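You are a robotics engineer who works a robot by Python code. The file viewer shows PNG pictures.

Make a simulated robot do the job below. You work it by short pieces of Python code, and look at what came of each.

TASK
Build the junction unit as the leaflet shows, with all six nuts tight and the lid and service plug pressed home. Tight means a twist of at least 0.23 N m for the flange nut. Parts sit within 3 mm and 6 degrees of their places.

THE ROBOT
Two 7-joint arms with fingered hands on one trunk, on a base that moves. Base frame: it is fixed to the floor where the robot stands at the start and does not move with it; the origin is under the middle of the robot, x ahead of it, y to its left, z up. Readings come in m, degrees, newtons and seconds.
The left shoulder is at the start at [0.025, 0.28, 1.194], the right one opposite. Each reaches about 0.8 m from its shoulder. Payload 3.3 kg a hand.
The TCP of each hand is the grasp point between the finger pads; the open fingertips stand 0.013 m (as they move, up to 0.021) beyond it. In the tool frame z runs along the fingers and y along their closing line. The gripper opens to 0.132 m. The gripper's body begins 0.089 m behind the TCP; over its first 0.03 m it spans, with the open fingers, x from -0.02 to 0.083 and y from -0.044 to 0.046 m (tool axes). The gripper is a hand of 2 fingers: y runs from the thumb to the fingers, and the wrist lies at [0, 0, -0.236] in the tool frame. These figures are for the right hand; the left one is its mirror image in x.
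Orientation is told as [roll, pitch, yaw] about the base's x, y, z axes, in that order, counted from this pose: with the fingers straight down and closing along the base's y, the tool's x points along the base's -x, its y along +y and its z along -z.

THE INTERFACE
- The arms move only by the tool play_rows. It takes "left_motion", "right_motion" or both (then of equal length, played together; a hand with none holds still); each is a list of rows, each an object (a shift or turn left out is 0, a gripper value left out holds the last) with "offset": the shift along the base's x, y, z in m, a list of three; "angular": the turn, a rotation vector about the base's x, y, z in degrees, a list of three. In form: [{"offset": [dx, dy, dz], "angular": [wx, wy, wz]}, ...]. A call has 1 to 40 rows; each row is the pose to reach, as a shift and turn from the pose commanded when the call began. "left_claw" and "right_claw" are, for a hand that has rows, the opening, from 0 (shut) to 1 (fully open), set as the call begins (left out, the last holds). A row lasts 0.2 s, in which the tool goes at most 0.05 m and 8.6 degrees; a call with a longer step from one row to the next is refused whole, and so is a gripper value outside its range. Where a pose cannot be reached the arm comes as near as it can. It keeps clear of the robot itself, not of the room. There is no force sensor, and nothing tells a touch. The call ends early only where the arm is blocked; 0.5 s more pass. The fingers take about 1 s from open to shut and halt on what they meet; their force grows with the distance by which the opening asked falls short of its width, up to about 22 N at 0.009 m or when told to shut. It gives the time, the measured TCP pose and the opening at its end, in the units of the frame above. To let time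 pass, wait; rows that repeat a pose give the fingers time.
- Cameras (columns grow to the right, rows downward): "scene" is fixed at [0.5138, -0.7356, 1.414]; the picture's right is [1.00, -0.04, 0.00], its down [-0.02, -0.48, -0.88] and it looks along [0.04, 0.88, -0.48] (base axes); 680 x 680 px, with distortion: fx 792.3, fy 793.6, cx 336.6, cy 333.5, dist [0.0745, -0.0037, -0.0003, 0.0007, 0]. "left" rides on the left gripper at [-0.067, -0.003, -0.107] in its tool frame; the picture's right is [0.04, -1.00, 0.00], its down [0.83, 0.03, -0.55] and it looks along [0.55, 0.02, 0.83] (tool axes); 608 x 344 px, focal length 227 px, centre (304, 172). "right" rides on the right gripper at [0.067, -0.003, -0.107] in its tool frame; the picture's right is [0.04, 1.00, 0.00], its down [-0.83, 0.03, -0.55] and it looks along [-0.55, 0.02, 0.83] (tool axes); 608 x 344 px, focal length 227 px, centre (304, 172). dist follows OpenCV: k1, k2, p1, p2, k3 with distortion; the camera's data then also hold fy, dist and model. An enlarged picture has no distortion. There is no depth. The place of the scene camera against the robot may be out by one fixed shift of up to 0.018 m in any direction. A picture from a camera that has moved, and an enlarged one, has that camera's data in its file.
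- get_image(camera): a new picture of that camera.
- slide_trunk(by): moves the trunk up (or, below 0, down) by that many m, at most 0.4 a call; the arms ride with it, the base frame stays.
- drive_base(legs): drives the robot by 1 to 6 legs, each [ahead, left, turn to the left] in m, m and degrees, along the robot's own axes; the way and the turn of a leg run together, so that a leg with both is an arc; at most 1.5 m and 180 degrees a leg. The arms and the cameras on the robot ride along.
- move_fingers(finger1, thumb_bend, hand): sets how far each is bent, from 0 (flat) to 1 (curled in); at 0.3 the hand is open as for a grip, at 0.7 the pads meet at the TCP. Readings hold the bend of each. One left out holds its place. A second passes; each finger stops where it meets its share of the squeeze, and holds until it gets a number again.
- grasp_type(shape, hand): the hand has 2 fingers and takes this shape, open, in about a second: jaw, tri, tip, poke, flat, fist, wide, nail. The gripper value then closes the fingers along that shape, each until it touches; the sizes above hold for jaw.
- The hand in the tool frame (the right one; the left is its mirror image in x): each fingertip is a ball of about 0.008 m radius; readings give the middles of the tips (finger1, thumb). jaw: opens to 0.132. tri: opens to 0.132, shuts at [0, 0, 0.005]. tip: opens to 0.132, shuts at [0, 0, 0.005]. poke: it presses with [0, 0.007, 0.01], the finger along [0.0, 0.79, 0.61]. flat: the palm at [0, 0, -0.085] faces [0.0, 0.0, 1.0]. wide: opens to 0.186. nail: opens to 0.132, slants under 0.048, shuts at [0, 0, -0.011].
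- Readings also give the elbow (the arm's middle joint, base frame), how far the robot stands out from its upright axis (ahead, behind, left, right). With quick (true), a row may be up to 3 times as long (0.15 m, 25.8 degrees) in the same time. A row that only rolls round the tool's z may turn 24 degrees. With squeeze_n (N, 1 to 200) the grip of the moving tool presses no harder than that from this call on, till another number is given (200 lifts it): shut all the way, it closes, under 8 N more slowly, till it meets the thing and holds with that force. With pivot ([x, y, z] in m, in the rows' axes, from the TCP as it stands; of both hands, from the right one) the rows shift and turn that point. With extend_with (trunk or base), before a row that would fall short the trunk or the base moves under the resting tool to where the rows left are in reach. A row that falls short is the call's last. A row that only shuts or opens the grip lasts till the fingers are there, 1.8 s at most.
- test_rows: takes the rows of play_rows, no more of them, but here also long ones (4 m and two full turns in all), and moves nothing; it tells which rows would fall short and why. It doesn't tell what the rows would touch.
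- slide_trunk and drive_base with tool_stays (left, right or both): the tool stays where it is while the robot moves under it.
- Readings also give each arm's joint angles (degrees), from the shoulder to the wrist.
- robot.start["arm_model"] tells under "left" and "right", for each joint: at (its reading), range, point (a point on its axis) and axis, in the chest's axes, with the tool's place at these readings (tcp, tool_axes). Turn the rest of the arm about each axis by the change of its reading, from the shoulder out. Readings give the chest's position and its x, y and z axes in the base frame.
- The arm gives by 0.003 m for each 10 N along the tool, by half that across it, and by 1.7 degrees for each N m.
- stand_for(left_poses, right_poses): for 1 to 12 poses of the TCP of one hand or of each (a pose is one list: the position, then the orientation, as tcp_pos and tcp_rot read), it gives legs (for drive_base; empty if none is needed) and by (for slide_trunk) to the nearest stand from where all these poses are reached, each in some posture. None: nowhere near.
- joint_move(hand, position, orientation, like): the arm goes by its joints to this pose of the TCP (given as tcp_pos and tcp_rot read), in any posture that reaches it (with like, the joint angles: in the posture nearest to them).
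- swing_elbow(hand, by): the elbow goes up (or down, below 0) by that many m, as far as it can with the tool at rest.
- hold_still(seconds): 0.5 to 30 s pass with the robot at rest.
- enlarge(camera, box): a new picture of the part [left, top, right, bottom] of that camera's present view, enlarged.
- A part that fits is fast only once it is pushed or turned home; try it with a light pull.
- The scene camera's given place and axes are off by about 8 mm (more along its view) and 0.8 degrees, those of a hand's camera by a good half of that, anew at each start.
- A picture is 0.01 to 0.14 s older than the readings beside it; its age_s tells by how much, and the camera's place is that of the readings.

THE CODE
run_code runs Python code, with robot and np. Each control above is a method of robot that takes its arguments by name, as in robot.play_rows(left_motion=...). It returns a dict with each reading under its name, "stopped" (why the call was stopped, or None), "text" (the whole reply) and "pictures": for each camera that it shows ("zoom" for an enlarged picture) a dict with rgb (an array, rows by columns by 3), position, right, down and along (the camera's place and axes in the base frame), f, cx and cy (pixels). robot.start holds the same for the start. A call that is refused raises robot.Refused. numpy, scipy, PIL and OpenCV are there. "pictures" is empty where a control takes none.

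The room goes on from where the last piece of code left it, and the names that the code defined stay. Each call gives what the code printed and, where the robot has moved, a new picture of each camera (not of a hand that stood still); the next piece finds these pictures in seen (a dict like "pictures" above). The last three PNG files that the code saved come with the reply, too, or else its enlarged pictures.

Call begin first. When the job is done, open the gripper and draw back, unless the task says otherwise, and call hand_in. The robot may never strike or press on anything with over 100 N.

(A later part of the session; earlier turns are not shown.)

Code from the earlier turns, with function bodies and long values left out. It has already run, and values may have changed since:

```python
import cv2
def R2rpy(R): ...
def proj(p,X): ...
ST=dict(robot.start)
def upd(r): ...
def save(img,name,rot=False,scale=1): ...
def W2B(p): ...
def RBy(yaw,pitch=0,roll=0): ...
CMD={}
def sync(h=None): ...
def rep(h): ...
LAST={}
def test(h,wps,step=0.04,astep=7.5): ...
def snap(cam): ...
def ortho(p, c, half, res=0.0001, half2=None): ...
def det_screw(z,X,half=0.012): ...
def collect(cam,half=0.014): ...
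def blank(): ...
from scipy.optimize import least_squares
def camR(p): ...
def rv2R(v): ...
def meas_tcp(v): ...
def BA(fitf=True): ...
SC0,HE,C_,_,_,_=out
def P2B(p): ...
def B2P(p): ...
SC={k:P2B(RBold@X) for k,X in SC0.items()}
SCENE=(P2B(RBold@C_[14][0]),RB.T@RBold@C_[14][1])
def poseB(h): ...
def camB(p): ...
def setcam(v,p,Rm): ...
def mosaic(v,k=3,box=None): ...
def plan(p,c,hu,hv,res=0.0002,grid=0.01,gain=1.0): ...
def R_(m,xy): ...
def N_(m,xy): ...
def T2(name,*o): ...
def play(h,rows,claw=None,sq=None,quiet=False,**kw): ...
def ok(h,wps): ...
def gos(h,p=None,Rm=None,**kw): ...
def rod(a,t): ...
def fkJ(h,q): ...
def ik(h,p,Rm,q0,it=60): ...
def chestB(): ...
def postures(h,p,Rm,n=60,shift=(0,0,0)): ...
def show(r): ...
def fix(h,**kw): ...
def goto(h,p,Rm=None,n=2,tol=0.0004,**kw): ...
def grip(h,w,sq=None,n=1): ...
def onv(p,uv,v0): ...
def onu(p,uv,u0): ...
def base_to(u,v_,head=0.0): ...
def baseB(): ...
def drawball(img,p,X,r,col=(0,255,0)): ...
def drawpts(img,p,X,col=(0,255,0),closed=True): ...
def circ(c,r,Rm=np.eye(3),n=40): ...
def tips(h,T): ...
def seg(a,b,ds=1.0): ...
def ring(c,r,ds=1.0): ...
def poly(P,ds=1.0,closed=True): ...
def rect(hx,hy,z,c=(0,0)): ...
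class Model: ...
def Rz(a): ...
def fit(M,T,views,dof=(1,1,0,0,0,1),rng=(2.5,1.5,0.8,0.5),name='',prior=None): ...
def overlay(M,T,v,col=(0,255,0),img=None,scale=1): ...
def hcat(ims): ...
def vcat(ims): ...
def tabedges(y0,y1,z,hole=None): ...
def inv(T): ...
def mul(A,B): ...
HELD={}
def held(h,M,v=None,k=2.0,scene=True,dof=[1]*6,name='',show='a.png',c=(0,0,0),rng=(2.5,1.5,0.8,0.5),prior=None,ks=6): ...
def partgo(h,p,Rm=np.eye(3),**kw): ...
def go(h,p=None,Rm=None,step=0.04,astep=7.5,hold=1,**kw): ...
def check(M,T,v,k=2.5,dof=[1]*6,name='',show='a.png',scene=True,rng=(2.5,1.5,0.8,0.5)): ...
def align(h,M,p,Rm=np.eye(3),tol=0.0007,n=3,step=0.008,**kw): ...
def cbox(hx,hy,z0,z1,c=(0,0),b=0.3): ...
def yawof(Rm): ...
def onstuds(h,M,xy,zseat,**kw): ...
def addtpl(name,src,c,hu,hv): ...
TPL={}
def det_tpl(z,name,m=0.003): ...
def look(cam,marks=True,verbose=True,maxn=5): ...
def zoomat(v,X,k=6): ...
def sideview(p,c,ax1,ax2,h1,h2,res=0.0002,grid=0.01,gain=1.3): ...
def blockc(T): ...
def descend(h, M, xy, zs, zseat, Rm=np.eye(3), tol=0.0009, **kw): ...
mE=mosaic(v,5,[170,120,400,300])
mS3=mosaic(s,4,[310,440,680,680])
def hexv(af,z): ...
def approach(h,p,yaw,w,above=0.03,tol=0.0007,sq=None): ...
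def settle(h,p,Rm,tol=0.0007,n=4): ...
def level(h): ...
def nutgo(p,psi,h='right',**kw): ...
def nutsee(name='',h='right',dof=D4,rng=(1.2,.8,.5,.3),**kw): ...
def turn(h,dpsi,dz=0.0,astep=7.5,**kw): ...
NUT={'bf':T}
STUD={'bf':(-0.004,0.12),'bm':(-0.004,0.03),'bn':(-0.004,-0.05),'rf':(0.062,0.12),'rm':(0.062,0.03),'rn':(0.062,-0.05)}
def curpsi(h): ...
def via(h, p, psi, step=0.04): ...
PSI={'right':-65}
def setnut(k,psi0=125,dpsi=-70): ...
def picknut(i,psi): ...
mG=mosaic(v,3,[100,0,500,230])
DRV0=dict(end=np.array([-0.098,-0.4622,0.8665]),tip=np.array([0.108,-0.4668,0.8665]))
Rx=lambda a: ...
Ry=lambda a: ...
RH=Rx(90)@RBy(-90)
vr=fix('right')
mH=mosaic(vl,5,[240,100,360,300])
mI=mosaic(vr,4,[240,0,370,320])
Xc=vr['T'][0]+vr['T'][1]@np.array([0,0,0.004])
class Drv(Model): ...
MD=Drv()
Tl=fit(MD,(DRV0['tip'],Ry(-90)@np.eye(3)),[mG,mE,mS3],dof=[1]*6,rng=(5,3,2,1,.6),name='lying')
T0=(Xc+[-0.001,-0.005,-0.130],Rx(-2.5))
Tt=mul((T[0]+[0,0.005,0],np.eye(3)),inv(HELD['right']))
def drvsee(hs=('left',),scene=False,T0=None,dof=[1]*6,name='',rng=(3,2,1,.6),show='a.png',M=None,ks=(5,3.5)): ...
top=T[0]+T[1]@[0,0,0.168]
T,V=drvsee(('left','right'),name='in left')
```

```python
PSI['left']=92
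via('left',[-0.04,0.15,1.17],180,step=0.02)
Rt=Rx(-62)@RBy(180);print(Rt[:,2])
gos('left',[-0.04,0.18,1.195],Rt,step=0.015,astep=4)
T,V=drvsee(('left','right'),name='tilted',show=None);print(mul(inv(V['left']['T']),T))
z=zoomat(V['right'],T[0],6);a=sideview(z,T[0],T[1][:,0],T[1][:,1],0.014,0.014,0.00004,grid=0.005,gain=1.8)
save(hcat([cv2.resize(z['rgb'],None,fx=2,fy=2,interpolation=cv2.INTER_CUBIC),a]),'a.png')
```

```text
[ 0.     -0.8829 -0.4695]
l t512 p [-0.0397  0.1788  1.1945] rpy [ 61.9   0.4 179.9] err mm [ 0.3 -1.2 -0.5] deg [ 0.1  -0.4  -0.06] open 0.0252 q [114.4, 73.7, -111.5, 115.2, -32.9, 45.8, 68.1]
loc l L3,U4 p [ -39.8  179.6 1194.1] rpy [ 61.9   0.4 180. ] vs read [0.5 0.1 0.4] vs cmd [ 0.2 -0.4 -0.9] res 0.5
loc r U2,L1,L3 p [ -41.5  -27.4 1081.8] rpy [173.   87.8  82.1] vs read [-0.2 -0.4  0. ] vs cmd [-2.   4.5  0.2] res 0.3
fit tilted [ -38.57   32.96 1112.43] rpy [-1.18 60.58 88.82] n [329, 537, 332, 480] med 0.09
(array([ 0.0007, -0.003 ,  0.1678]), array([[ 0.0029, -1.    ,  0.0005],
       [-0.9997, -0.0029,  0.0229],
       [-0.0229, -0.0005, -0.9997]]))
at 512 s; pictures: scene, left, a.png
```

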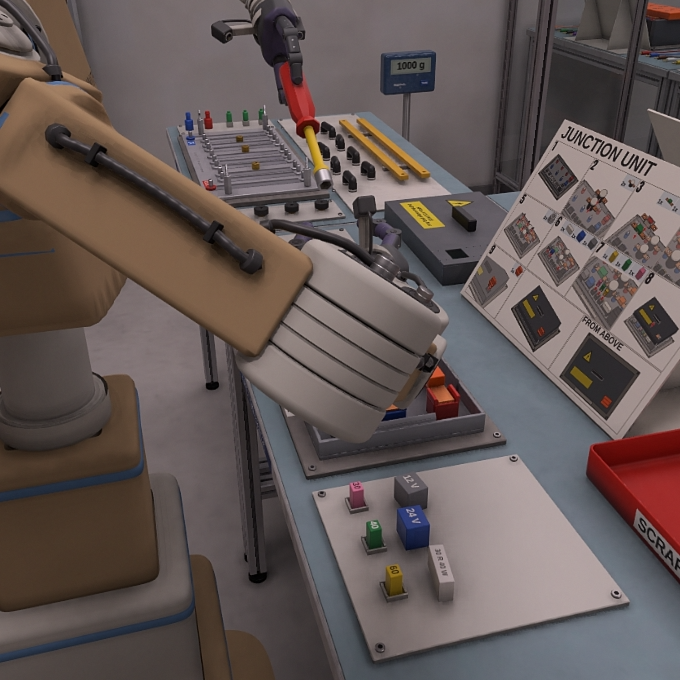

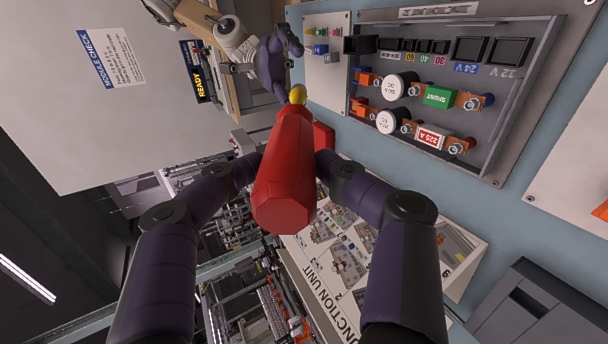

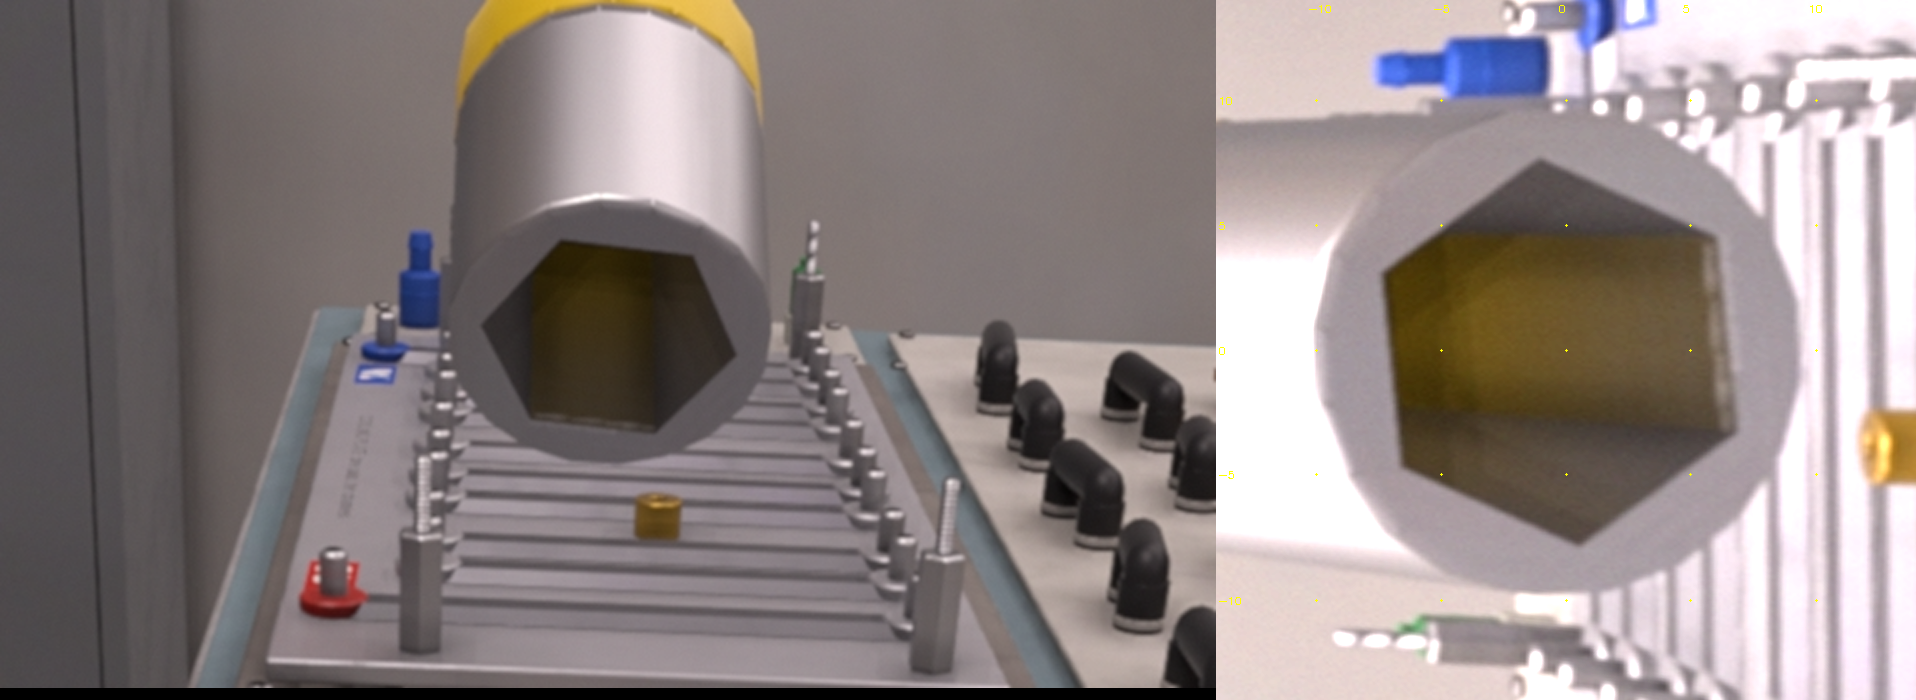

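```python
HEXOFF=6.5
gos('left',[-0.04,0.17,1.19],RBy(180),step=0.015,astep=4);PSI['left']=180
gos('right',[-0.04,-0.15,1.08],RH);gos('right',[-0.04,-0.3,1.1],RBy(-90));PSI['right']=-90
via('right',[-0.07,-0.32,1.25],0)
base_to(-0.36,-0.14)
show(upd(robot.slide_trunk(by=0.1)));sync();rep('left');rep('right')
for k,xy in STUD.items():
    print(k,test('left',[([*xy,1.12],RBy(180)),([*xy,1.065],RBy(180))])[:150])
```

```text
l t516 p [-0.04    0.1697  1.1902] rpy [ -0.2   0.2 179.7] err mm [ 0.  -0.3  0.2] deg [ 0.2  -0.2  -0.26] open 0.0252 q [138.1, 23.2, -113.9, 110.8, -71.6, 38.9, 84.6]
code19:14: UserWarning: Gimbal lock detected. Setting third angle to zero since it is not possible to uniquely determine all angles.
  if not quiet: rep(h)
r t518 p [-0.0441 -0.1486  1.0788] rpy [90.3 90.   0. ] err mm [-4.1  1.4 -1.2] deg [ 0.    0.   -0.26] open 0.0511 q [64.3, 57.9, -107.1, 99.9, 13.6, 48.4, 149.6]
r t521 p [-0.0409 -0.3002  1.0974] rpy [  0.3   0.3 -90. ] err mm [-0.9 -0.2 -2.6] deg [ 0.3  -0.3   0.04] open 0.0511 q [124.9, 39.3, -116.6, 119.0, -73.8, 20.8, 166.4]
base [-0.3561 -0.1387 -0.06  ] None
t 527.1 None [] chest [-0.3526 -0.1388  1.4155] head -0.06001848471354165 [-0.697, 0.064]
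l t527 p [-0.0113  0.0538  1.2918] rpy [ -0.2   0.2 179.6] err mm [0. 0. 0.] deg [0. 0. 0.] open 0.0252 q [129.7, 25.0, -102.1, 109.0, -83.7, 35.1, 82.1]
r t527 p [-0.0408 -0.4336  1.349 ] rpy [ 0.2  0.4 -0.1] err mm [0. 0. 0.] deg [0. 0. 0.] open 0.0511 q [152.1, 36.2, -121.1, 111.8, -83.6, 47.7, 64.2]
bf every row is in reach
bm every row is in reach
bn every row is in reach
rf every row is in reach
rm every row is in reach
rn every row is in reach
at 527 s; pictures: scene, right, left
```

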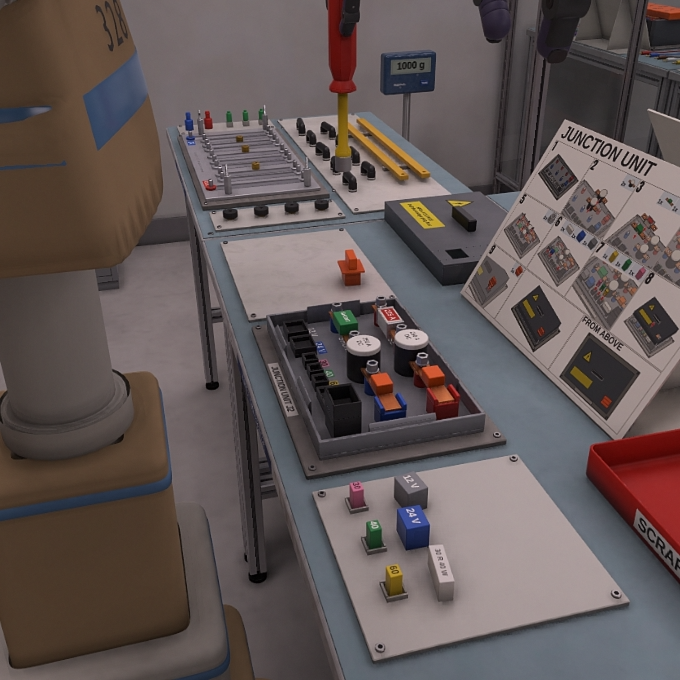

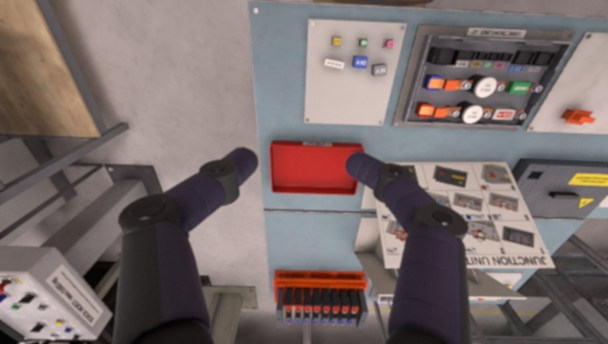

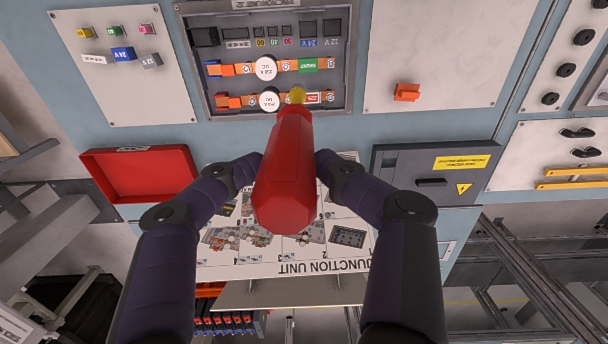

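```python
def look(cam,marks=True,verbose=True,maxn=6):
    v=snap(cam)
    if cam=='scene': return setcam(v,*SCENE)
    p0,Rm0=meas_tcp(v);t,Rc=HE[cam]
    setcam(v,p0+Rm0@t,Rm0@Rc);v['T']=(p0,Rm0);v['n']=0
    if not marks: return v
    obs=[];H,W=v['rgb'].shape[:2];LM=dict(SC);LM.update({k:t_[0] for k,t_ in TPL.items()});nt=0
    for k,X in sorted(LM.items(),key=lambda kv:np.linalg.norm(kv[1]-v['position'])):
        dist=np.linalg.norm(X-v['position'])
        if (X-v['position'])@v['along']<0.03 or dist>(0.58 if k in SC else 0.42): continue
        uv=proj(v,X)
        if not(6<uv[0]<W-6 and 6<uv[1]<H-6): continue
        if k in TPL:
            if nt>=3: continue
            d=det_tpl(zoomat(v,X,3 if dist<0.25 else 6),k)
            if d is not None: nt+=1
        else: d=det_screw(zoomat(v,X),X,0.009)
        if d is None: continue
        c=camR(v).T@(d[0]-v['position']);obs.append((k,c[:2]/c[2]))
        if len(obs)>=maxn: break
    def f(d):
        p=p0+d[:3];Rm=rv2R(d[3:])@Rm0;r=[]
        for k,xy in obs:
            c=(Rm@Rc).T@(LM[k]-p-Rm@t);r+=list((c[:2]/c[2]-xy)/(0.00025 if k in SC else 0.0005))
        return np.r_[r,d/([0.0005]*3+[0.001]*3)]
    s=least_squares(f,np.zeros(6),x_scale=0.001,loss='soft_l1',f_scale=3);d=s.x
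    p=p0+d[:3];Rm=rv2R(d[3:])@Rm0
    setcam(v,p+Rm@t,Rm@Rc);v['T']=(p,Rm);v['n']=len(obs)
    if verbose: print('loc',cam[0],','.join(k for k,_ in obs),'p',np.round(p*1000,1),'rpy',np.round(R2rpy(Rm),2),'vs read',np.round(d[:3]*1000,1),'vs cmd',np.round((p-CMD[cam][0])*1000,1),'res %.1f'%(np.abs(s.fun[:2*len(obs)]).max() if obs else 0))
    return v
def dsee(name='',resync=False,rng=(2,1.2,.7,.4),upd_=True,show='a.png'):
    T,V=drvsee(('left',),scene=True,name=name,rng=rng,ks=(6,),show=show);v=V['left'];G=mul(inv(v['T']),T)
    print('   in hand',np.round(G[0]*1000,1),'axis',np.round(np.degrees(G[1][:2,2]),2),'world tilt',np.round(np.degrees(T[1][:2,2]),2),'open',ST['left_opening'],'q7',ST['left_joint angles'][6])
    if upd_: HELD['left']=G
    if resync: CMD['left']=[v['T'][0].copy(),v['T'][1].copy()]
    LAST['v']=v;return T
def hexpsi(k,near=175):
    a=yawof(NUT[k][1])-HEXOFF;return a+60*np.round((near-90-a)/60)
fix('left');k='bn';ya=hexpsi(k);print(ya)
partgo('left',[*STUD[k],0.95],Rz(ya),step=0.03);T=dsee('over',True,rng=(4,3,2,1,.6))
partgo('left',[*STUD[k],0.917],Rz(ya),step=0.01);T=dsee('near',True)
```

```text
loc l  p [ -11.2   54.3 1290.7] rpy [ -0.16   0.19 179.62] vs read [0. 0. 0.] vs cmd [ 0.1  0.5 -1.1] res 0.0
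81.9436822568222
loc l t60,t40,t30R,U1,R2,R3 p [  -4.3  -48.6 1117.5] rpy [  0.52  -0.36 172.07] vs read [ 0.2 -0.2 -0.2] vs cmd [-0.5  1.5 -0.5] res 0.6
fit over [ -5.13 -47.82 949.61] rpy [ 0.58 -0.47 81.3 ] n [312, 510, 411] med 0.09
   in hand [  0.1  -2.1 167.9] axis [0.22 1.  ] world tilt [ 0.5  -0.55] open 0.0253 q7 88.8
loc l t60,t30R,t40,R2,L3,R1 p [  -3.6  -50.4 1085.7] rpy [  0.96   0.27 172.53] vs read [0.2 0.5 0.9] vs cmd [ 1.  -1.3  0.8] res 0.5
fit near [ -3.19 -51.16 917.8 ] rpy [ 0.07 -0.04 81.78] n [309, 513, 394] med 0.07
   in hand [ -0.3  -2.2 167.9] axis [0.35 1.  ] world tilt [ 0.07 -0.05] open 0.0253 q7 88.7
at 531 s; pictures: scene, left, a.png
```

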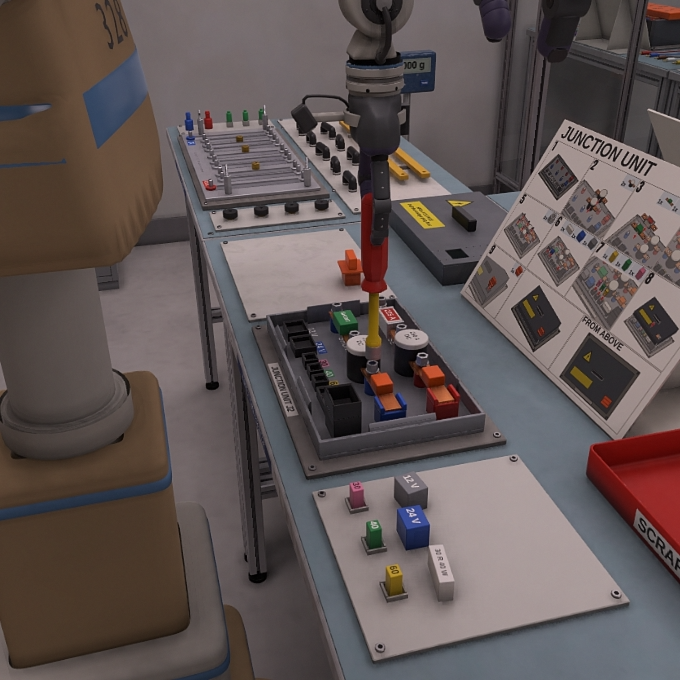

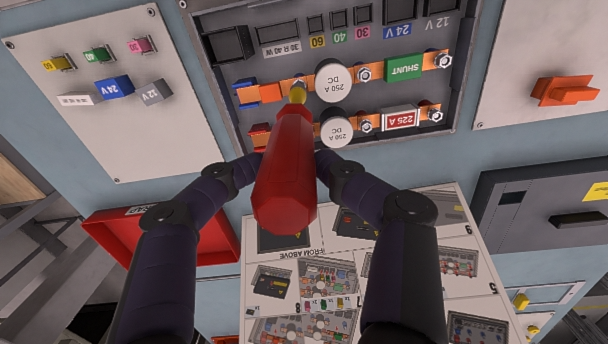

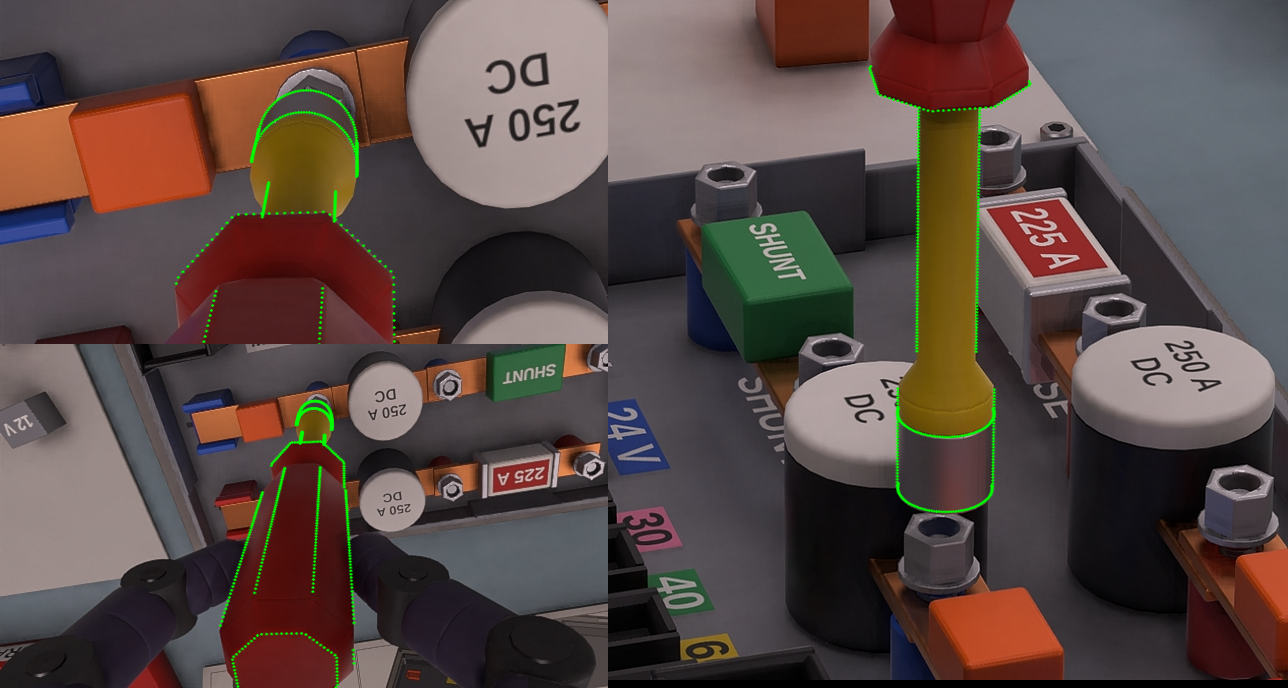

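```python
def centre(k,T,z,tol=0.0003,n=6):
    tgt=np.r_[NUT[k][0][:2],z]
    for i in range(n):
        e=tgt-T[0]
        if i and np.linalg.norm(e[:2])<tol and abs(e[2])<0.001: return T,True
        go('left',CMD['left'][0]+e*(1.0 if i==0 else 0.7),step=0.003,quiet=True);T=dsee('centre')
    return T,np.linalg.norm((tgt-T[0])[:2])<tol
T,good=centre('bn',T,0.9098);print(good)
go('left',CMD['left'][0]+[0,0,0.9055-T[0][2]],step=0.001,quiet=True);T=dsee('try')
```

```text
loc l t60,t40,t30R,R2,L3,R4 p [  -3.5  -48.3 1076.8] rpy [  0.99   0.34 172.53] vs read [-0.3  0.4  0.9] vs cmd [ 0.8  0.6 -0.9] res 0.4
fit centre [ -2.58 -49.19 909.01] rpy [-0.09 -0.01 81.78] n [297, 510, 401] med 0.07
   in hand [  0.   -2.1 167.8] axis [0.25 1.  ] world tilt [-0.09  0.  ] open 0.0253 q7 88.2
loc l t60,t40,t30R,R2,L3,R4 p [  -4.4  -48.5 1078. ] rpy [  0.98   0.37 172.53] vs read [ 0.2 -0.3  0.5] vs cmd [ 0.9  0.8 -0.3] res 0.5
fit centre [ -3.45 -49.3  910.12] rpy [-0.09 -0.03 81.74] n [305, 512, 405] med 0.07
   in hand [ -0.   -2.2 167.8] axis [0.27 1.01] world tilt [-0.1  -0.01] open 0.0253 q7 88.4
loc l t60,t40,t30R,R2,L3,R4 p [  -4.9  -49.  1077.2] rpy [  0.99   0.35 172.55] vs read [-0.5 -0.2 -0.6] vs cmd [ 0.6  0.4 -0.9] res 0.5
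fit centre [ -3.81 -49.98 909.25] rpy [-0.15  0.01 81.84] n [309, 510, 407] med 0.07
   in hand [  0.2  -2.1 167.9] axis [0.19 0.98] world tilt [-0.15  0.03] open 0.0253 q7 88.5
loc l t60,t40,t30R,R2,L3,R4 p [  -5.4  -48.7 1077.4] rpy [  0.99   0.34 172.53] vs read [-0.5 -0.2 -0.7] vs cmd [ 0.2  0.5 -1. ] res 0.6
fit centre [ -4.68 -49.61 909.52] rpy [-0.  -0.  81.8] n [311, 511, 403] med 0.06
   in hand [ -0.2  -2.1 167.9] axis [0.34 0.99] world tilt [-0. -0.] open 0.0253 q7 88.6
loc l t60,t40,t30R,R2,L3,R4 p [  -4.8  -48.7 1077.8] rpy [  0.98   0.35 172.53] vs read [ 0.2  0.3 -0. ] vs cmd [ 0.3  0.5 -0.8] res 0.5
fit centre [ -3.98 -49.57 909.97] rpy [-0.06 -0.   81.86] n [309, 512, 401] med 0.07
   in hand [ -0.1  -2.1 167.8] axis [0.29 0.98] world tilt [-0.06  0.01] open 0.0253 q7 88.5
True
loc l t60,t40,t30R,U1,R2,L3 p [  -5.1  -47.6 1073.7] rpy [  1.03   0.41 172.53] vs read [ 0.5 -0.5  0.5] vs cmd [-0.   1.6 -0.5] res 0.5
fit try [ -3.95 -49.71 905.6 ] rpy [-0.17  0.47 81.88] n [305, 514, 405] med 0.06
   in hand [  0.2  -1.1 168.1] axis [0.25 0.56] world tilt [-0.1   0.49] open 0.0252 q7 88.3
at 536 s; pictures: scene, left, a.png
```

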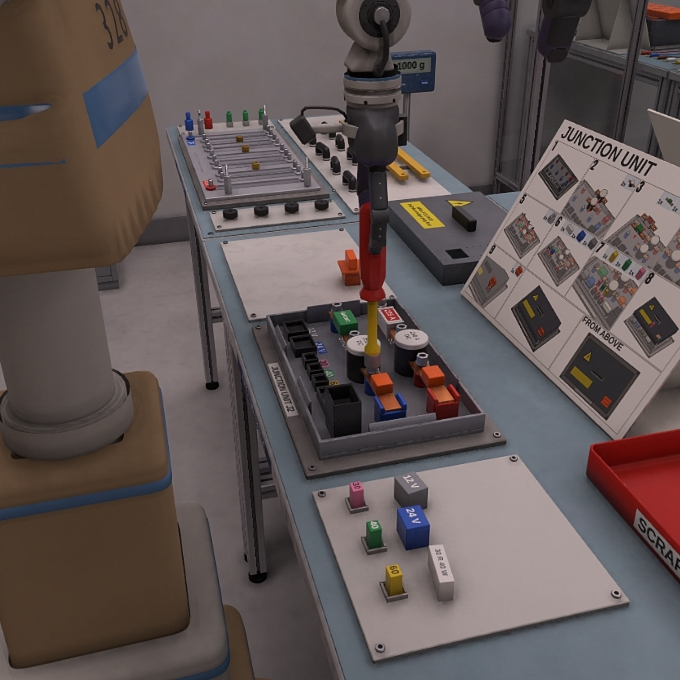

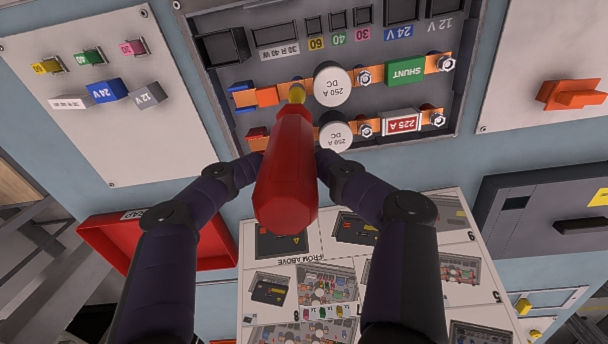

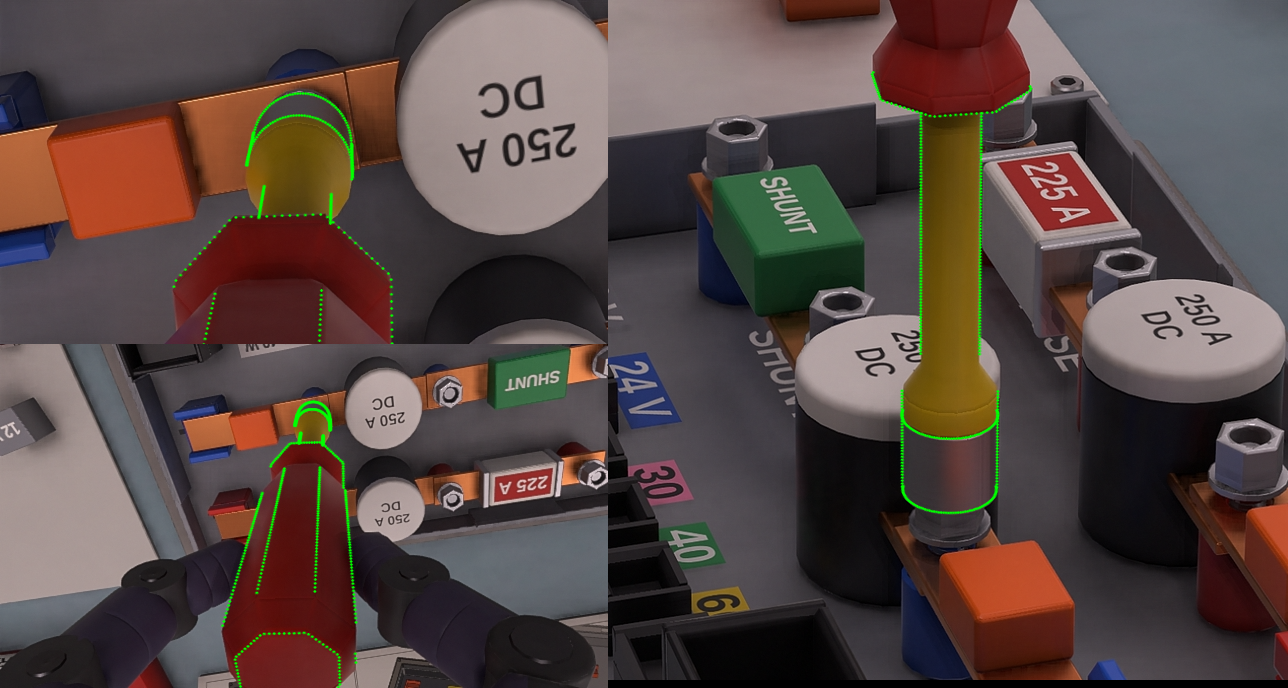

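```python
def handcorr(k,ztcp=None,psi=None,g=1.0):
    # shift the command so that the hand stands upright on the stud's axis
    p,Rm=LAST['v']['T'];tgt=np.r_[NUT[k][0][:2],p[2] if ztcp is None else ztcp]
    Rt=RBy(R2rpy(Rm)[2] if psi is None else psi)
    go('left',CMD['left'][0]+(tgt-p)*g,Rt@Rm.T@CMD['left'][1],step=0.002,quiet=True)
go('left',CMD['left'][0]+[0,0,-0.004],step=0.001,quiet=True);T=dsee('down')
handcorr('bn',0.8985+0.168);T=dsee('seated')
turn('left',-90,-0.0003);T=dsee('t90')
turn('left',-135,-0.0005);T=dsee('t225');print(ST['left_joint angles'],ST["left joints allow a turn about the tool's z of"])
```

```text
loc l t60,t40,t30R,R2,L3,R4 p [  -4.6  -49.2 1069.9] rpy [  0.97   0.34 172.54] vs read [-0.  -0.5  0.3] vs cmd [ 0.4  0.  -0.2] res 0.4
fit down [ -3.89 -50.28 902.06] rpy [-0.04  0.16 81.82] n [311, 512, 405] med 0.06
   in hand [ -0.1  -1.9 167.9] axis [0.3  0.81] world tilt [-0.02  0.16] open 0.0252 q7 88.1
loc l t60,t30R,t40,U1,R2,L3 p [  -5.   -49.8 1067.1] rpy [ -0.19  -0.15 172.57] vs read [0.  0.6 0.2] vs cmd [-0.7 -0.1  0.4] res 0.5
fit seated [ -4.09 -49.5  899.25] rpy [-0.01 -0.27 81.78] n [308, 505, 397] med 0.07
   in hand [  1.3   0.2 167.9] axis [-0.17  0.08] world tilt [-0.05 -0.27] open 0.0252 q7 88.0
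loc l t40,t60,U3,R3,R1 p [  -3.3  -49.5 1066.5] rpy [ 0.06 -0.21 82.76] vs read [ 0.6 -0.6  0.5] vs cmd [1.  0.2 0.1] res 0.4
fit t90 [ -4.01 -49.95 898.66] rpy [ 0.13  0.2  -9.1 ] n [298, 463, 398] med 0.07
   in hand [  1.2   0.5 167.8] axis [-0.07 -0.13] world tilt [ 0.17 -0.16] open 0.0252 q7 1.5
loc l t30R,U1,R2,U4,L3 p [  -4.3  -49.6 1066. ] rpy [  0.19  -0.04 -52.17] vs read [-0.3 -0.9 -0.5] vs cmd [0.  0.1 0.1] res 1.1
fit t225 [ -4.   -50.06 898.11] rpy [   0.36   -0.15 -143.23] n [297, 496, 399] med 0.09
   in hand [ -0.4  -0.6 167.9] axis [0.31 0.34] world tilt [-0.09  0.38] open 0.0249 q7 -132.6
[109.4, -1.4, -128.4, 99.8, -49.0, 12.7, -132.6] [50.0, -320.0]
at 545 s; pictures: scene, left, a.png
```

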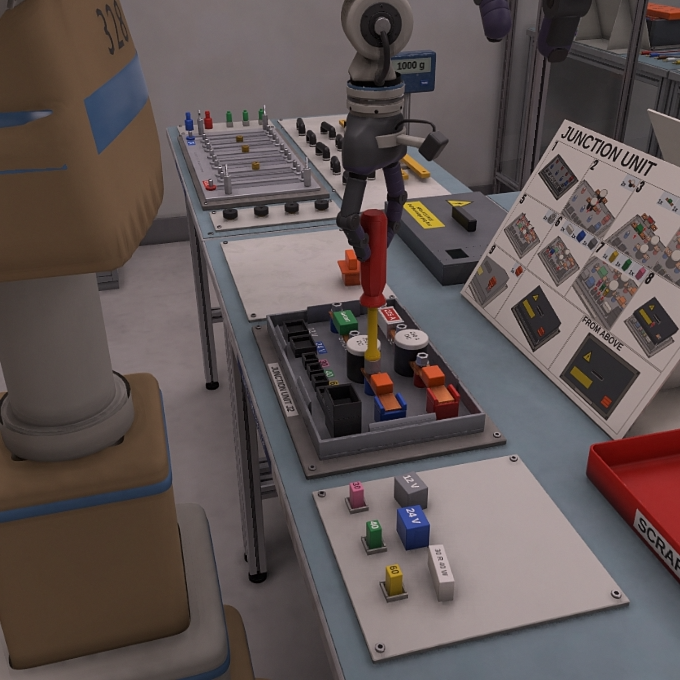

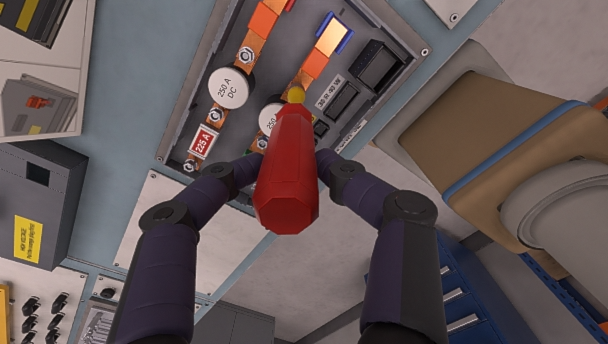

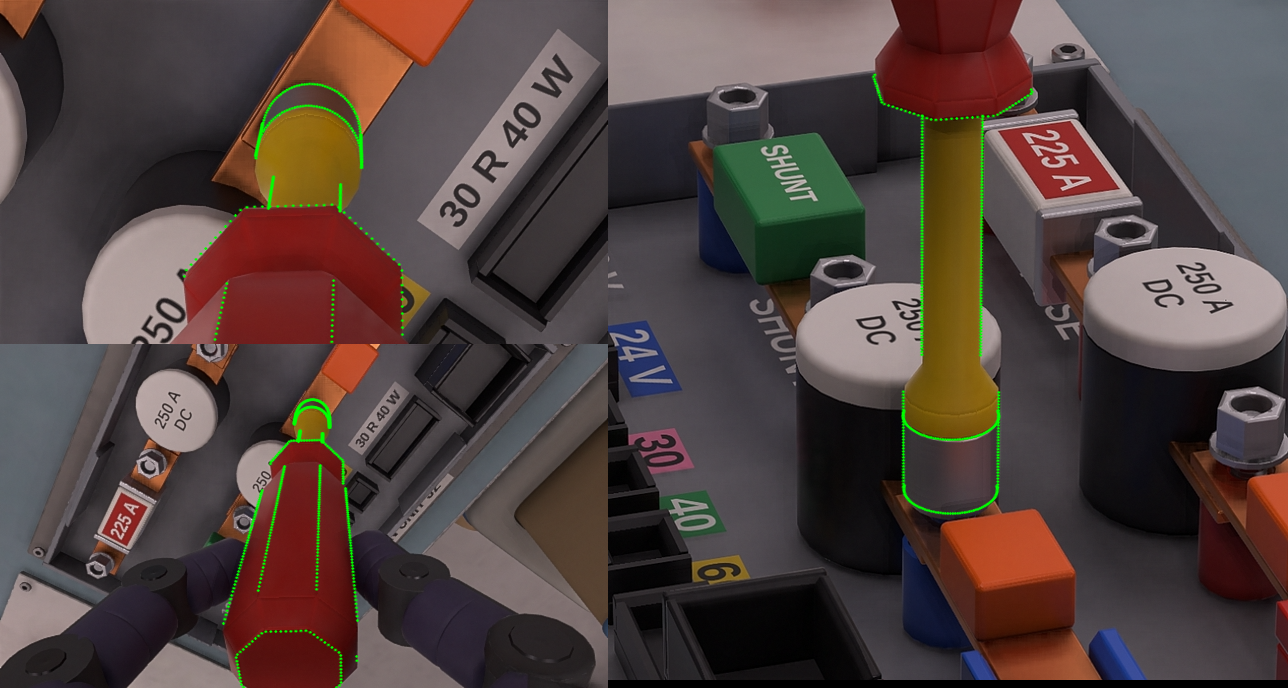

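```python
grip('left',0.036,n=3);T=dsee('released',rng=(4,3,2,1,.6))
upd(robot.hold_still(seconds=1.5));T=dsee('released',rng=(4,3,2,1,.6))
```

```text
open 0.036 [0.59, 0.59] [[-0.0001, 0.0263, 0.0056], [0.0001, -0.0261, 0.005]]
loc l t30R,U1,R2,U4,L3,L1 p [  -4.5  -49.4 1065.8] rpy [  0.18   0.06 -52.21] vs read [-0.3 -0.4 -0.5] vs cmd [-0.2  0.3 -0.1] res 1.3
fit released [ -3.99 -50.08 898.  ] rpy [   0.13   -0.05 -142.48] n [299, 497, 393] med 0.10
   in hand [ -1.1  -0.5 167.8] axis [0.2  0.23] world tilt [-0.04  0.14] open 0.036 q7 -132.6
loc l t30R,U1,R2,U4,L3,L1 p [  -4.5  -49.4 1065.8] rpy [  0.18   0.05 -52.2 ] vs read [-0.3 -0.4 -0.5] vs cmd [-0.2  0.3 -0.1] res 1.2
fit released [ -3.99 -50.04 897.97] rpy [   0.1    -0.06 -142.64] n [297, 498, 392] med 0.10
   in hand [ -1.   -0.5 167.9] axis [0.15 0.23] world tilt [-0.02  0.11] open 0.036 q7 -132.6
at 547 s; pictures: scene, left, a.png
```

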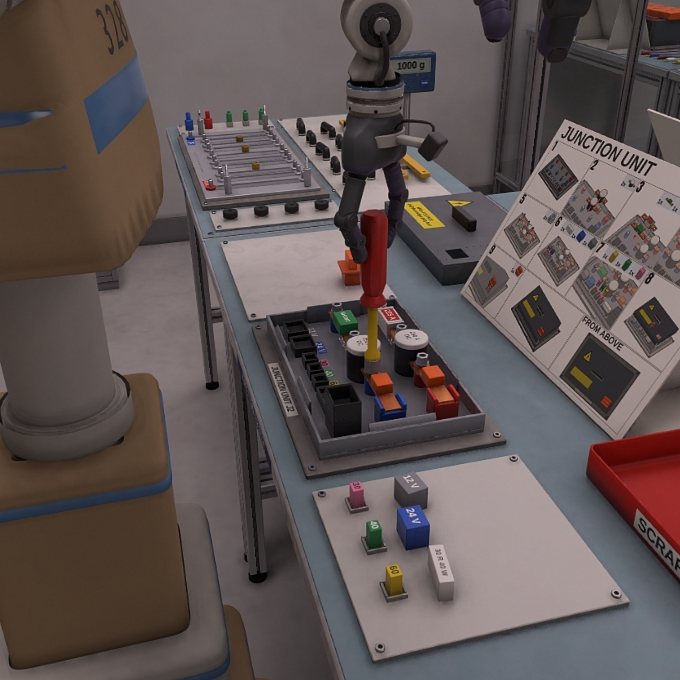

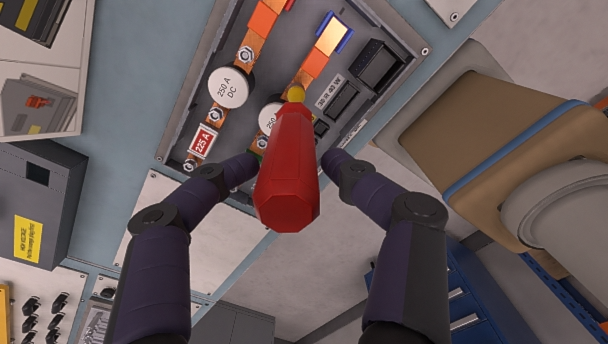

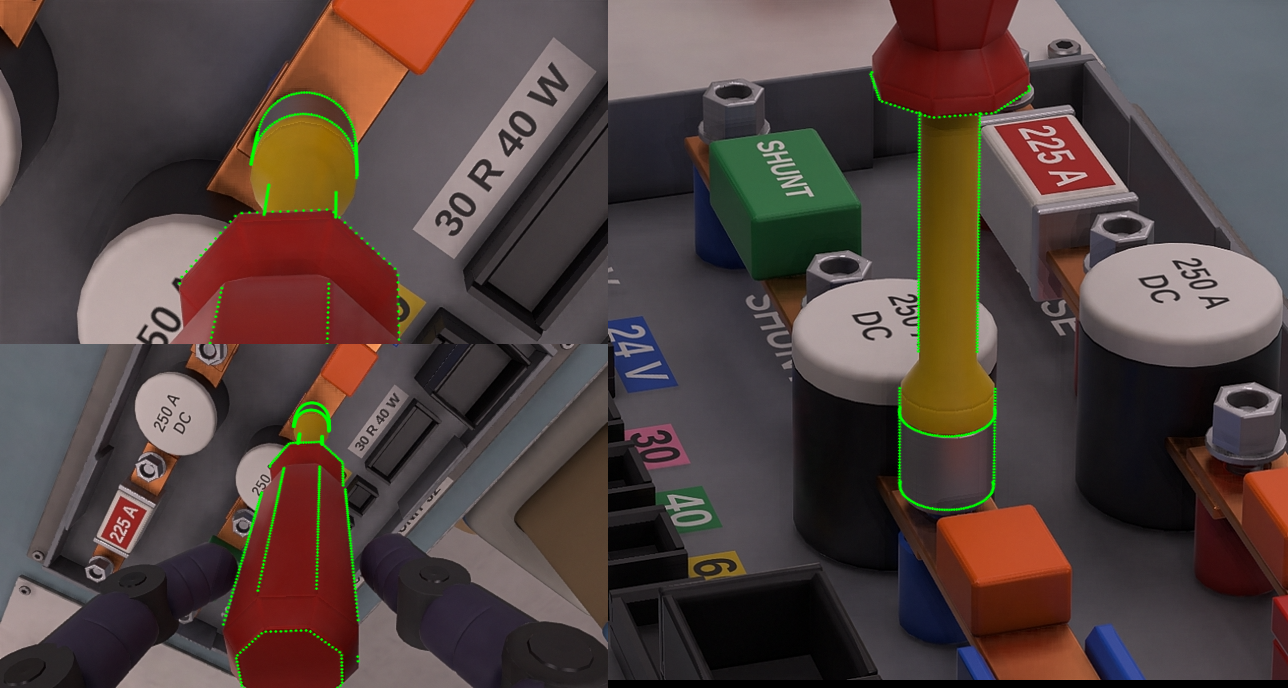

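```python
TURNED={'bn':291,'bm':66,'rn':66,'rm':66,'rf':70,'bf':195}
def q7(): return ST['left_joint angles'][6]
def regrip(k,T,qmax=158):
    grip('left',0.043,n=2);T=dsee('free',rng=(3,2,1,.6),show=None)
    assert np.hypot(*T[1][:2,2])<0.02 and T[0][2]<0.9005
    rel=(yawof(T[1])+90-R2rpy(LAST['v']['T'][1])[2]+22.5)%45-22.5   # turn that squares the fingers to the flats
    d=rel+45*np.floor((qmax-q7()-rel)/45)
    turn('left',d,astep=8.3);v=look('left',verbose=False);HELD['left']=mul(inv(v['T']),T)
    T=dsee('swung',rng=(3,2,1,.6),show=None);p=LAST['v']['T'][0];e=T[0]+T[1]@[0,0,0.168]-p
    if np.abs(e).max()>0.0007: go('left',CMD['left'][0]+e*0.8,quiet=True)
    grip('left',0.0,sq=200,n=2);return T
def stroke(k,d,see=True,name=None):
    turn('left',-d,-d/360*0.00125,astep=8.3);TURNED[k]+=d
    if see:
        G0=HELD['left'];T=dsee(name or 't%d'%TURNED[k]);v=LAST['v']
        tw=np.degrees(np.arctan2(*(lambda M:(M[1,0],M[0,0]))(v['T'][1]@CMD['left'][1].T)))
        rel=(yawof(T[1])+90-R2rpy(v['T'][1])[2]+22.5)%45-22.5
        print('   TURNED',TURNED[k],'tip z %.2f'%(T[0][2]*1000),'hand lag %.2f'%tw,'driver lag in hand %.1f'%rel);return T
T=regrip('bn',T);T=stroke('bn',q7()+160)
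T=regrip('bn',T);T=stroke('bn',q7()+160)
```

```text
open 0.0438 [0.57, 0.57] [[0.0, 0.029, 0.0046], [0.0002, -0.0296, 0.0053]]
loc l t30R,U1,R2,U4,L3,L1 p [  -4.5  -49.4 1065.8] rpy [  0.18   0.05 -52.2 ] vs read [-0.3 -0.4 -0.5] vs cmd [-0.2  0.3 -0.1] res 1.2
fit free [ -3.98 -50.06 897.98] rpy [   0.12   -0.05 -142.5 ] n [295, 500, 388] med 0.10
   in hand [ -1.   -0.5 167.8] axis [0.18 0.22] world tilt [-0.04  0.13] open 0.0438 q7 -132.6
loc l t30R,t60,t40,U3,R3,U2 p [  -5.4  -49.4 1066.6] rpy [  -0.16   -0.06 -142.77] vs read [ 0.2 -0.6  0.2] vs cmd [-1.1  0.2  0.7] res 0.4
fit swung [ -3.92 -49.77 897.72] rpy [  -0.     -0.16 -141.84] n [300, 506, 396] med 0.09
   in hand [  1.1   1.6 168.9] axis [ 0.11 -0.16] world tilt [0.13 0.1 ] open 0.0435 q7 129.0
open 0.0268 [0.62, 0.63] [[-0.0004, 0.0213, 0.0033], [-0.0007, -0.0184, 0.0044]]
loc l t30R,t60,U2,L1 p [  -3.   -49.8 1063.3] rpy [ -0.15   0.32 -71.04] vs read [ 0.2  0.2 -0. ] vs cmd [-0.1 -0.1 -0.9] res 0.2
fit t579 [ -4.   -49.9  897.47] rpy [ -1.22  -0.08 -70.16] n [294, 530, 390] med 0.08
   in hand [ -0.7  -0.6 165.8] axis [0.42 1.07] world tilt [1.12 0.49] open 0.0262 q7 -150.6
   TURNED 579.5 tip z 897.47 hand lag 0.22 driver lag in hand 0.9
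open 0.0443 [0.57, 0.57] [[-0.0008, 0.0304, 0.0049], [-0.0004, -0.0301, 0.0042]]
loc l t30R,t60,L1 p [  -2.9  -49.7 1064.4] rpy [ -0.06   0.23 -70.89] vs read [ 0.3  0.2 -0.6] vs cmd [-0.1 -0.1  0.2] res 0.4
fit free [ -3.91 -49.92 896.91] rpy [  0.23  -0.21 -68.67] n [281, 496, 399] med 0.12
   in hand [ -0.5  -0.8 167.5] axis [ 0.43 -0.3 ] world tilt [-0.29  0.11] open 0.0443 q7 -150.4
loc l t30R,t60,t40,U3,R3,U2 p [  -2.8  -48.6 1064. ] rpy [   0.11   -0.29 -158.63] vs read [0.5 0.4 0. ] vs cmd [ 0.   1.1 -0.2] res 0.4
fit swung [ -3.97 -49.85 896.77] rpy [ -0.1   -0.01 -68.75] n [302, 505, 402] med 0.09
   in hand [ -0.7   0.4 167.3] axis [-0.19  0.1 ] world tilt [0.09 0.04] open 0.044 q7 111.9
open 0.0267 [0.63, 0.62] [[-0.0004, 0.0192, 0.0038], [-0.0004, -0.0201, 0.0034]]
loc l t30R,t60,U2,L1 p [  -3.6  -50.8 1063.3] rpy [ -0.06   0.17 -71.03] vs read [ 0.   0.9 -0.2] vs cmd [-0.  -0.2 -0.6] res 0.5
fit t851 [ -3.82 -49.88 896.03] rpy [ 0.16  0.18 19.58] n [276, 466, 401] med 0.08
   in hand [  0.4   0.2 167.3] axis [0.01 0.12] world tilt [ 0.22 -0.09] open 0.027 q7 -150.6
   TURNED 851.6 tip z 896.03 hand lag 0.12 driver lag in hand 0.6
at 583 s; pictures: scene, left, a.png
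```

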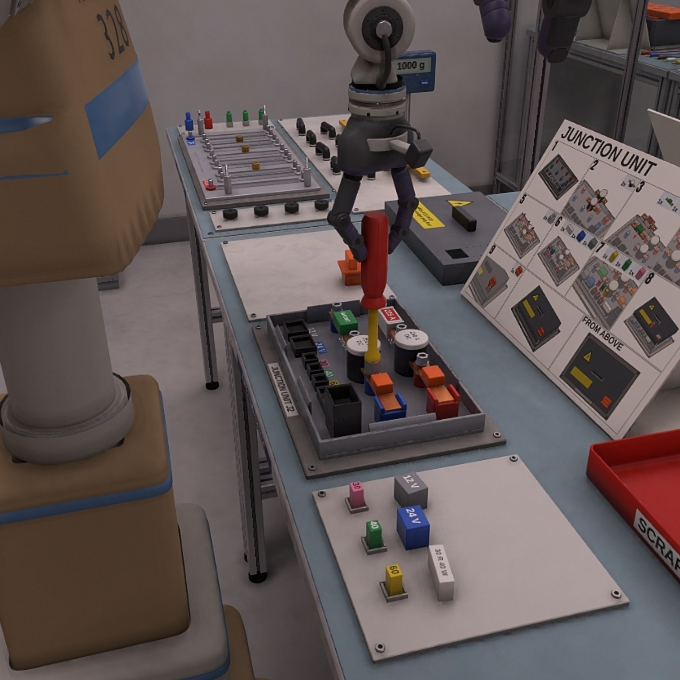

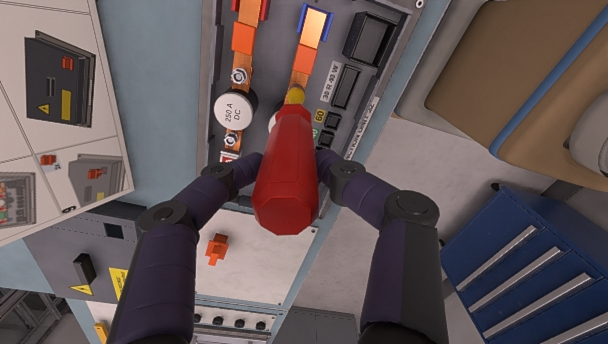

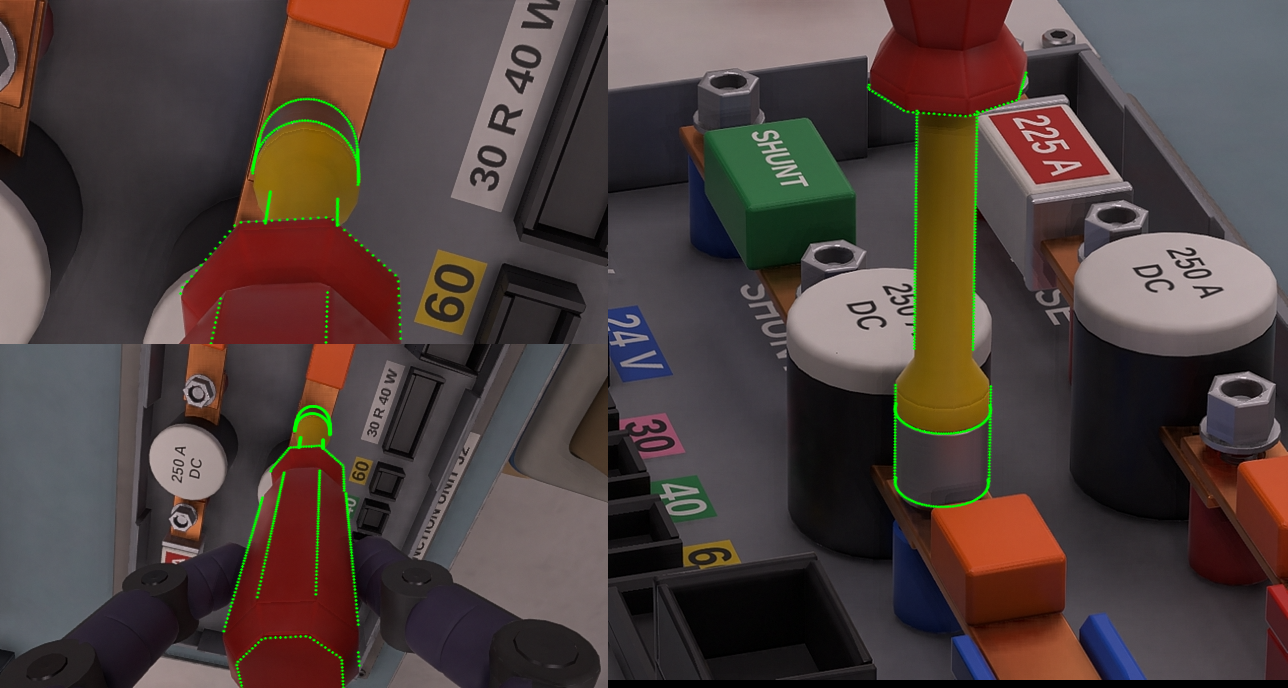

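```python
def regrip(k,T,qmax=165):
    grip('left',0.043,n=2);T=dsee('free',rng=(3,2,1,.6),show=None)
    assert np.hypot(*T[1][:2,2])<0.02 and T[0][2]<0.9005
    rel=(yawof(T[1])+90-R2rpy(LAST['v']['T'][1])[2]+22.5)%45-22.5
    d=rel+45*np.floor((qmax-q7()-rel)/45)
    turn('left',d,astep=8.3);v=look('left',verbose=False);HELD['left']=mul(inv(v['T']),T)
    T=dsee('swung',rng=(3,2,1,.6),show=None);p=LAST['v']['T'][0];e=T[0]+T[1]@[0,0,0.168]-p
    if np.abs(e).max()>0.0007: go('left',CMD['left'][0]+e*0.8,quiet=True)
    grip('left',0.0,sq=200,n=2);return T
import io,contextlib
def quiet(f,*a,keep=('TURNED','NOTE','STOP','HIGH','NOT '),**k):
    b=io.StringIO()
    try:
        with contextlib.redirect_stdout(b): return f(*a,**k)
    except Exception:
        print(b.getvalue()[-2500:]);raise
    finally:
        for l in b.getvalue().split('\n'):
            if any(x in l for x in keep): print(l)
def stroke(k,d,name=None,astep=8.3):
    turn('left',-d,-d/360*0.00125,astep=astep);TURNED[k]+=d
    T=dsee(name or 't%d'%TURNED[k],rng=(3,2,1.2,.7,.4));v=LAST['v']
    tw=np.degrees(np.arctan2(*(lambda M:(M[1,0],M[0,0]))(v['T'][1]@CMD['left'][1].T)))
    rel=(yawof(T[1])+90-R2rpy(v['T'][1])[2]+22.5)%45-22.5;LAST['tw']=tw;LAST['rel']=rel
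    print('   TURNED %.0f'%TURNED[k],'tip z %.2f'%(T[0][2]*1000),'hand lag %.2f'%tw,'driver lag in hand %.1f'%rel,'driver yaw %.1f'%yawof(T[1]),'tilt',np.round(np.degrees(T[1][:2,2]),1),'open',ST['left_opening'],'q7',q7());return T
T=quiet(regrip,'bn',T)
for d in (120,60,45,30,30,30):
    if q7()-d<-166: break
    T=quiet(stroke,'bn',d)
    if LAST['rel']>3 or LAST['tw']>0.55: break
```

```text
TURNED 972 tip z 895.85 hand lag -0.02 driver lag in hand 0.7 driver yaw -99.6 tilt [0.  0.7] open 0.0248 q7 -2.5
   TURNED 1032 tip z 895.56 hand lag 0.24 driver lag in hand 1.0 driver yaw -159.0 tilt [0.3 0.5] open 0.0248 q7 -60.4
   TURNED 1077 tip z 895.55 hand lag 0.24 driver lag in hand 0.6 driver yaw 155.7 tilt [1.1 0.3] open 0.0248 q7 -105.3
   TURNED 1107 tip z 895.30 hand lag 0.28 driver lag in hand -0.0 driver yaw 125.0 tilt [0.8 0.1] open 0.0248 q7 -136.0
   TURNED 1137 tip z 895.20 hand lag 0.13 driver lag in hand 0.3 driver yaw 95.3 tilt [ 0.6 -0.2] open 0.0248 q7 -164.0
at 603 s; pictures: scene, left, a.png
```

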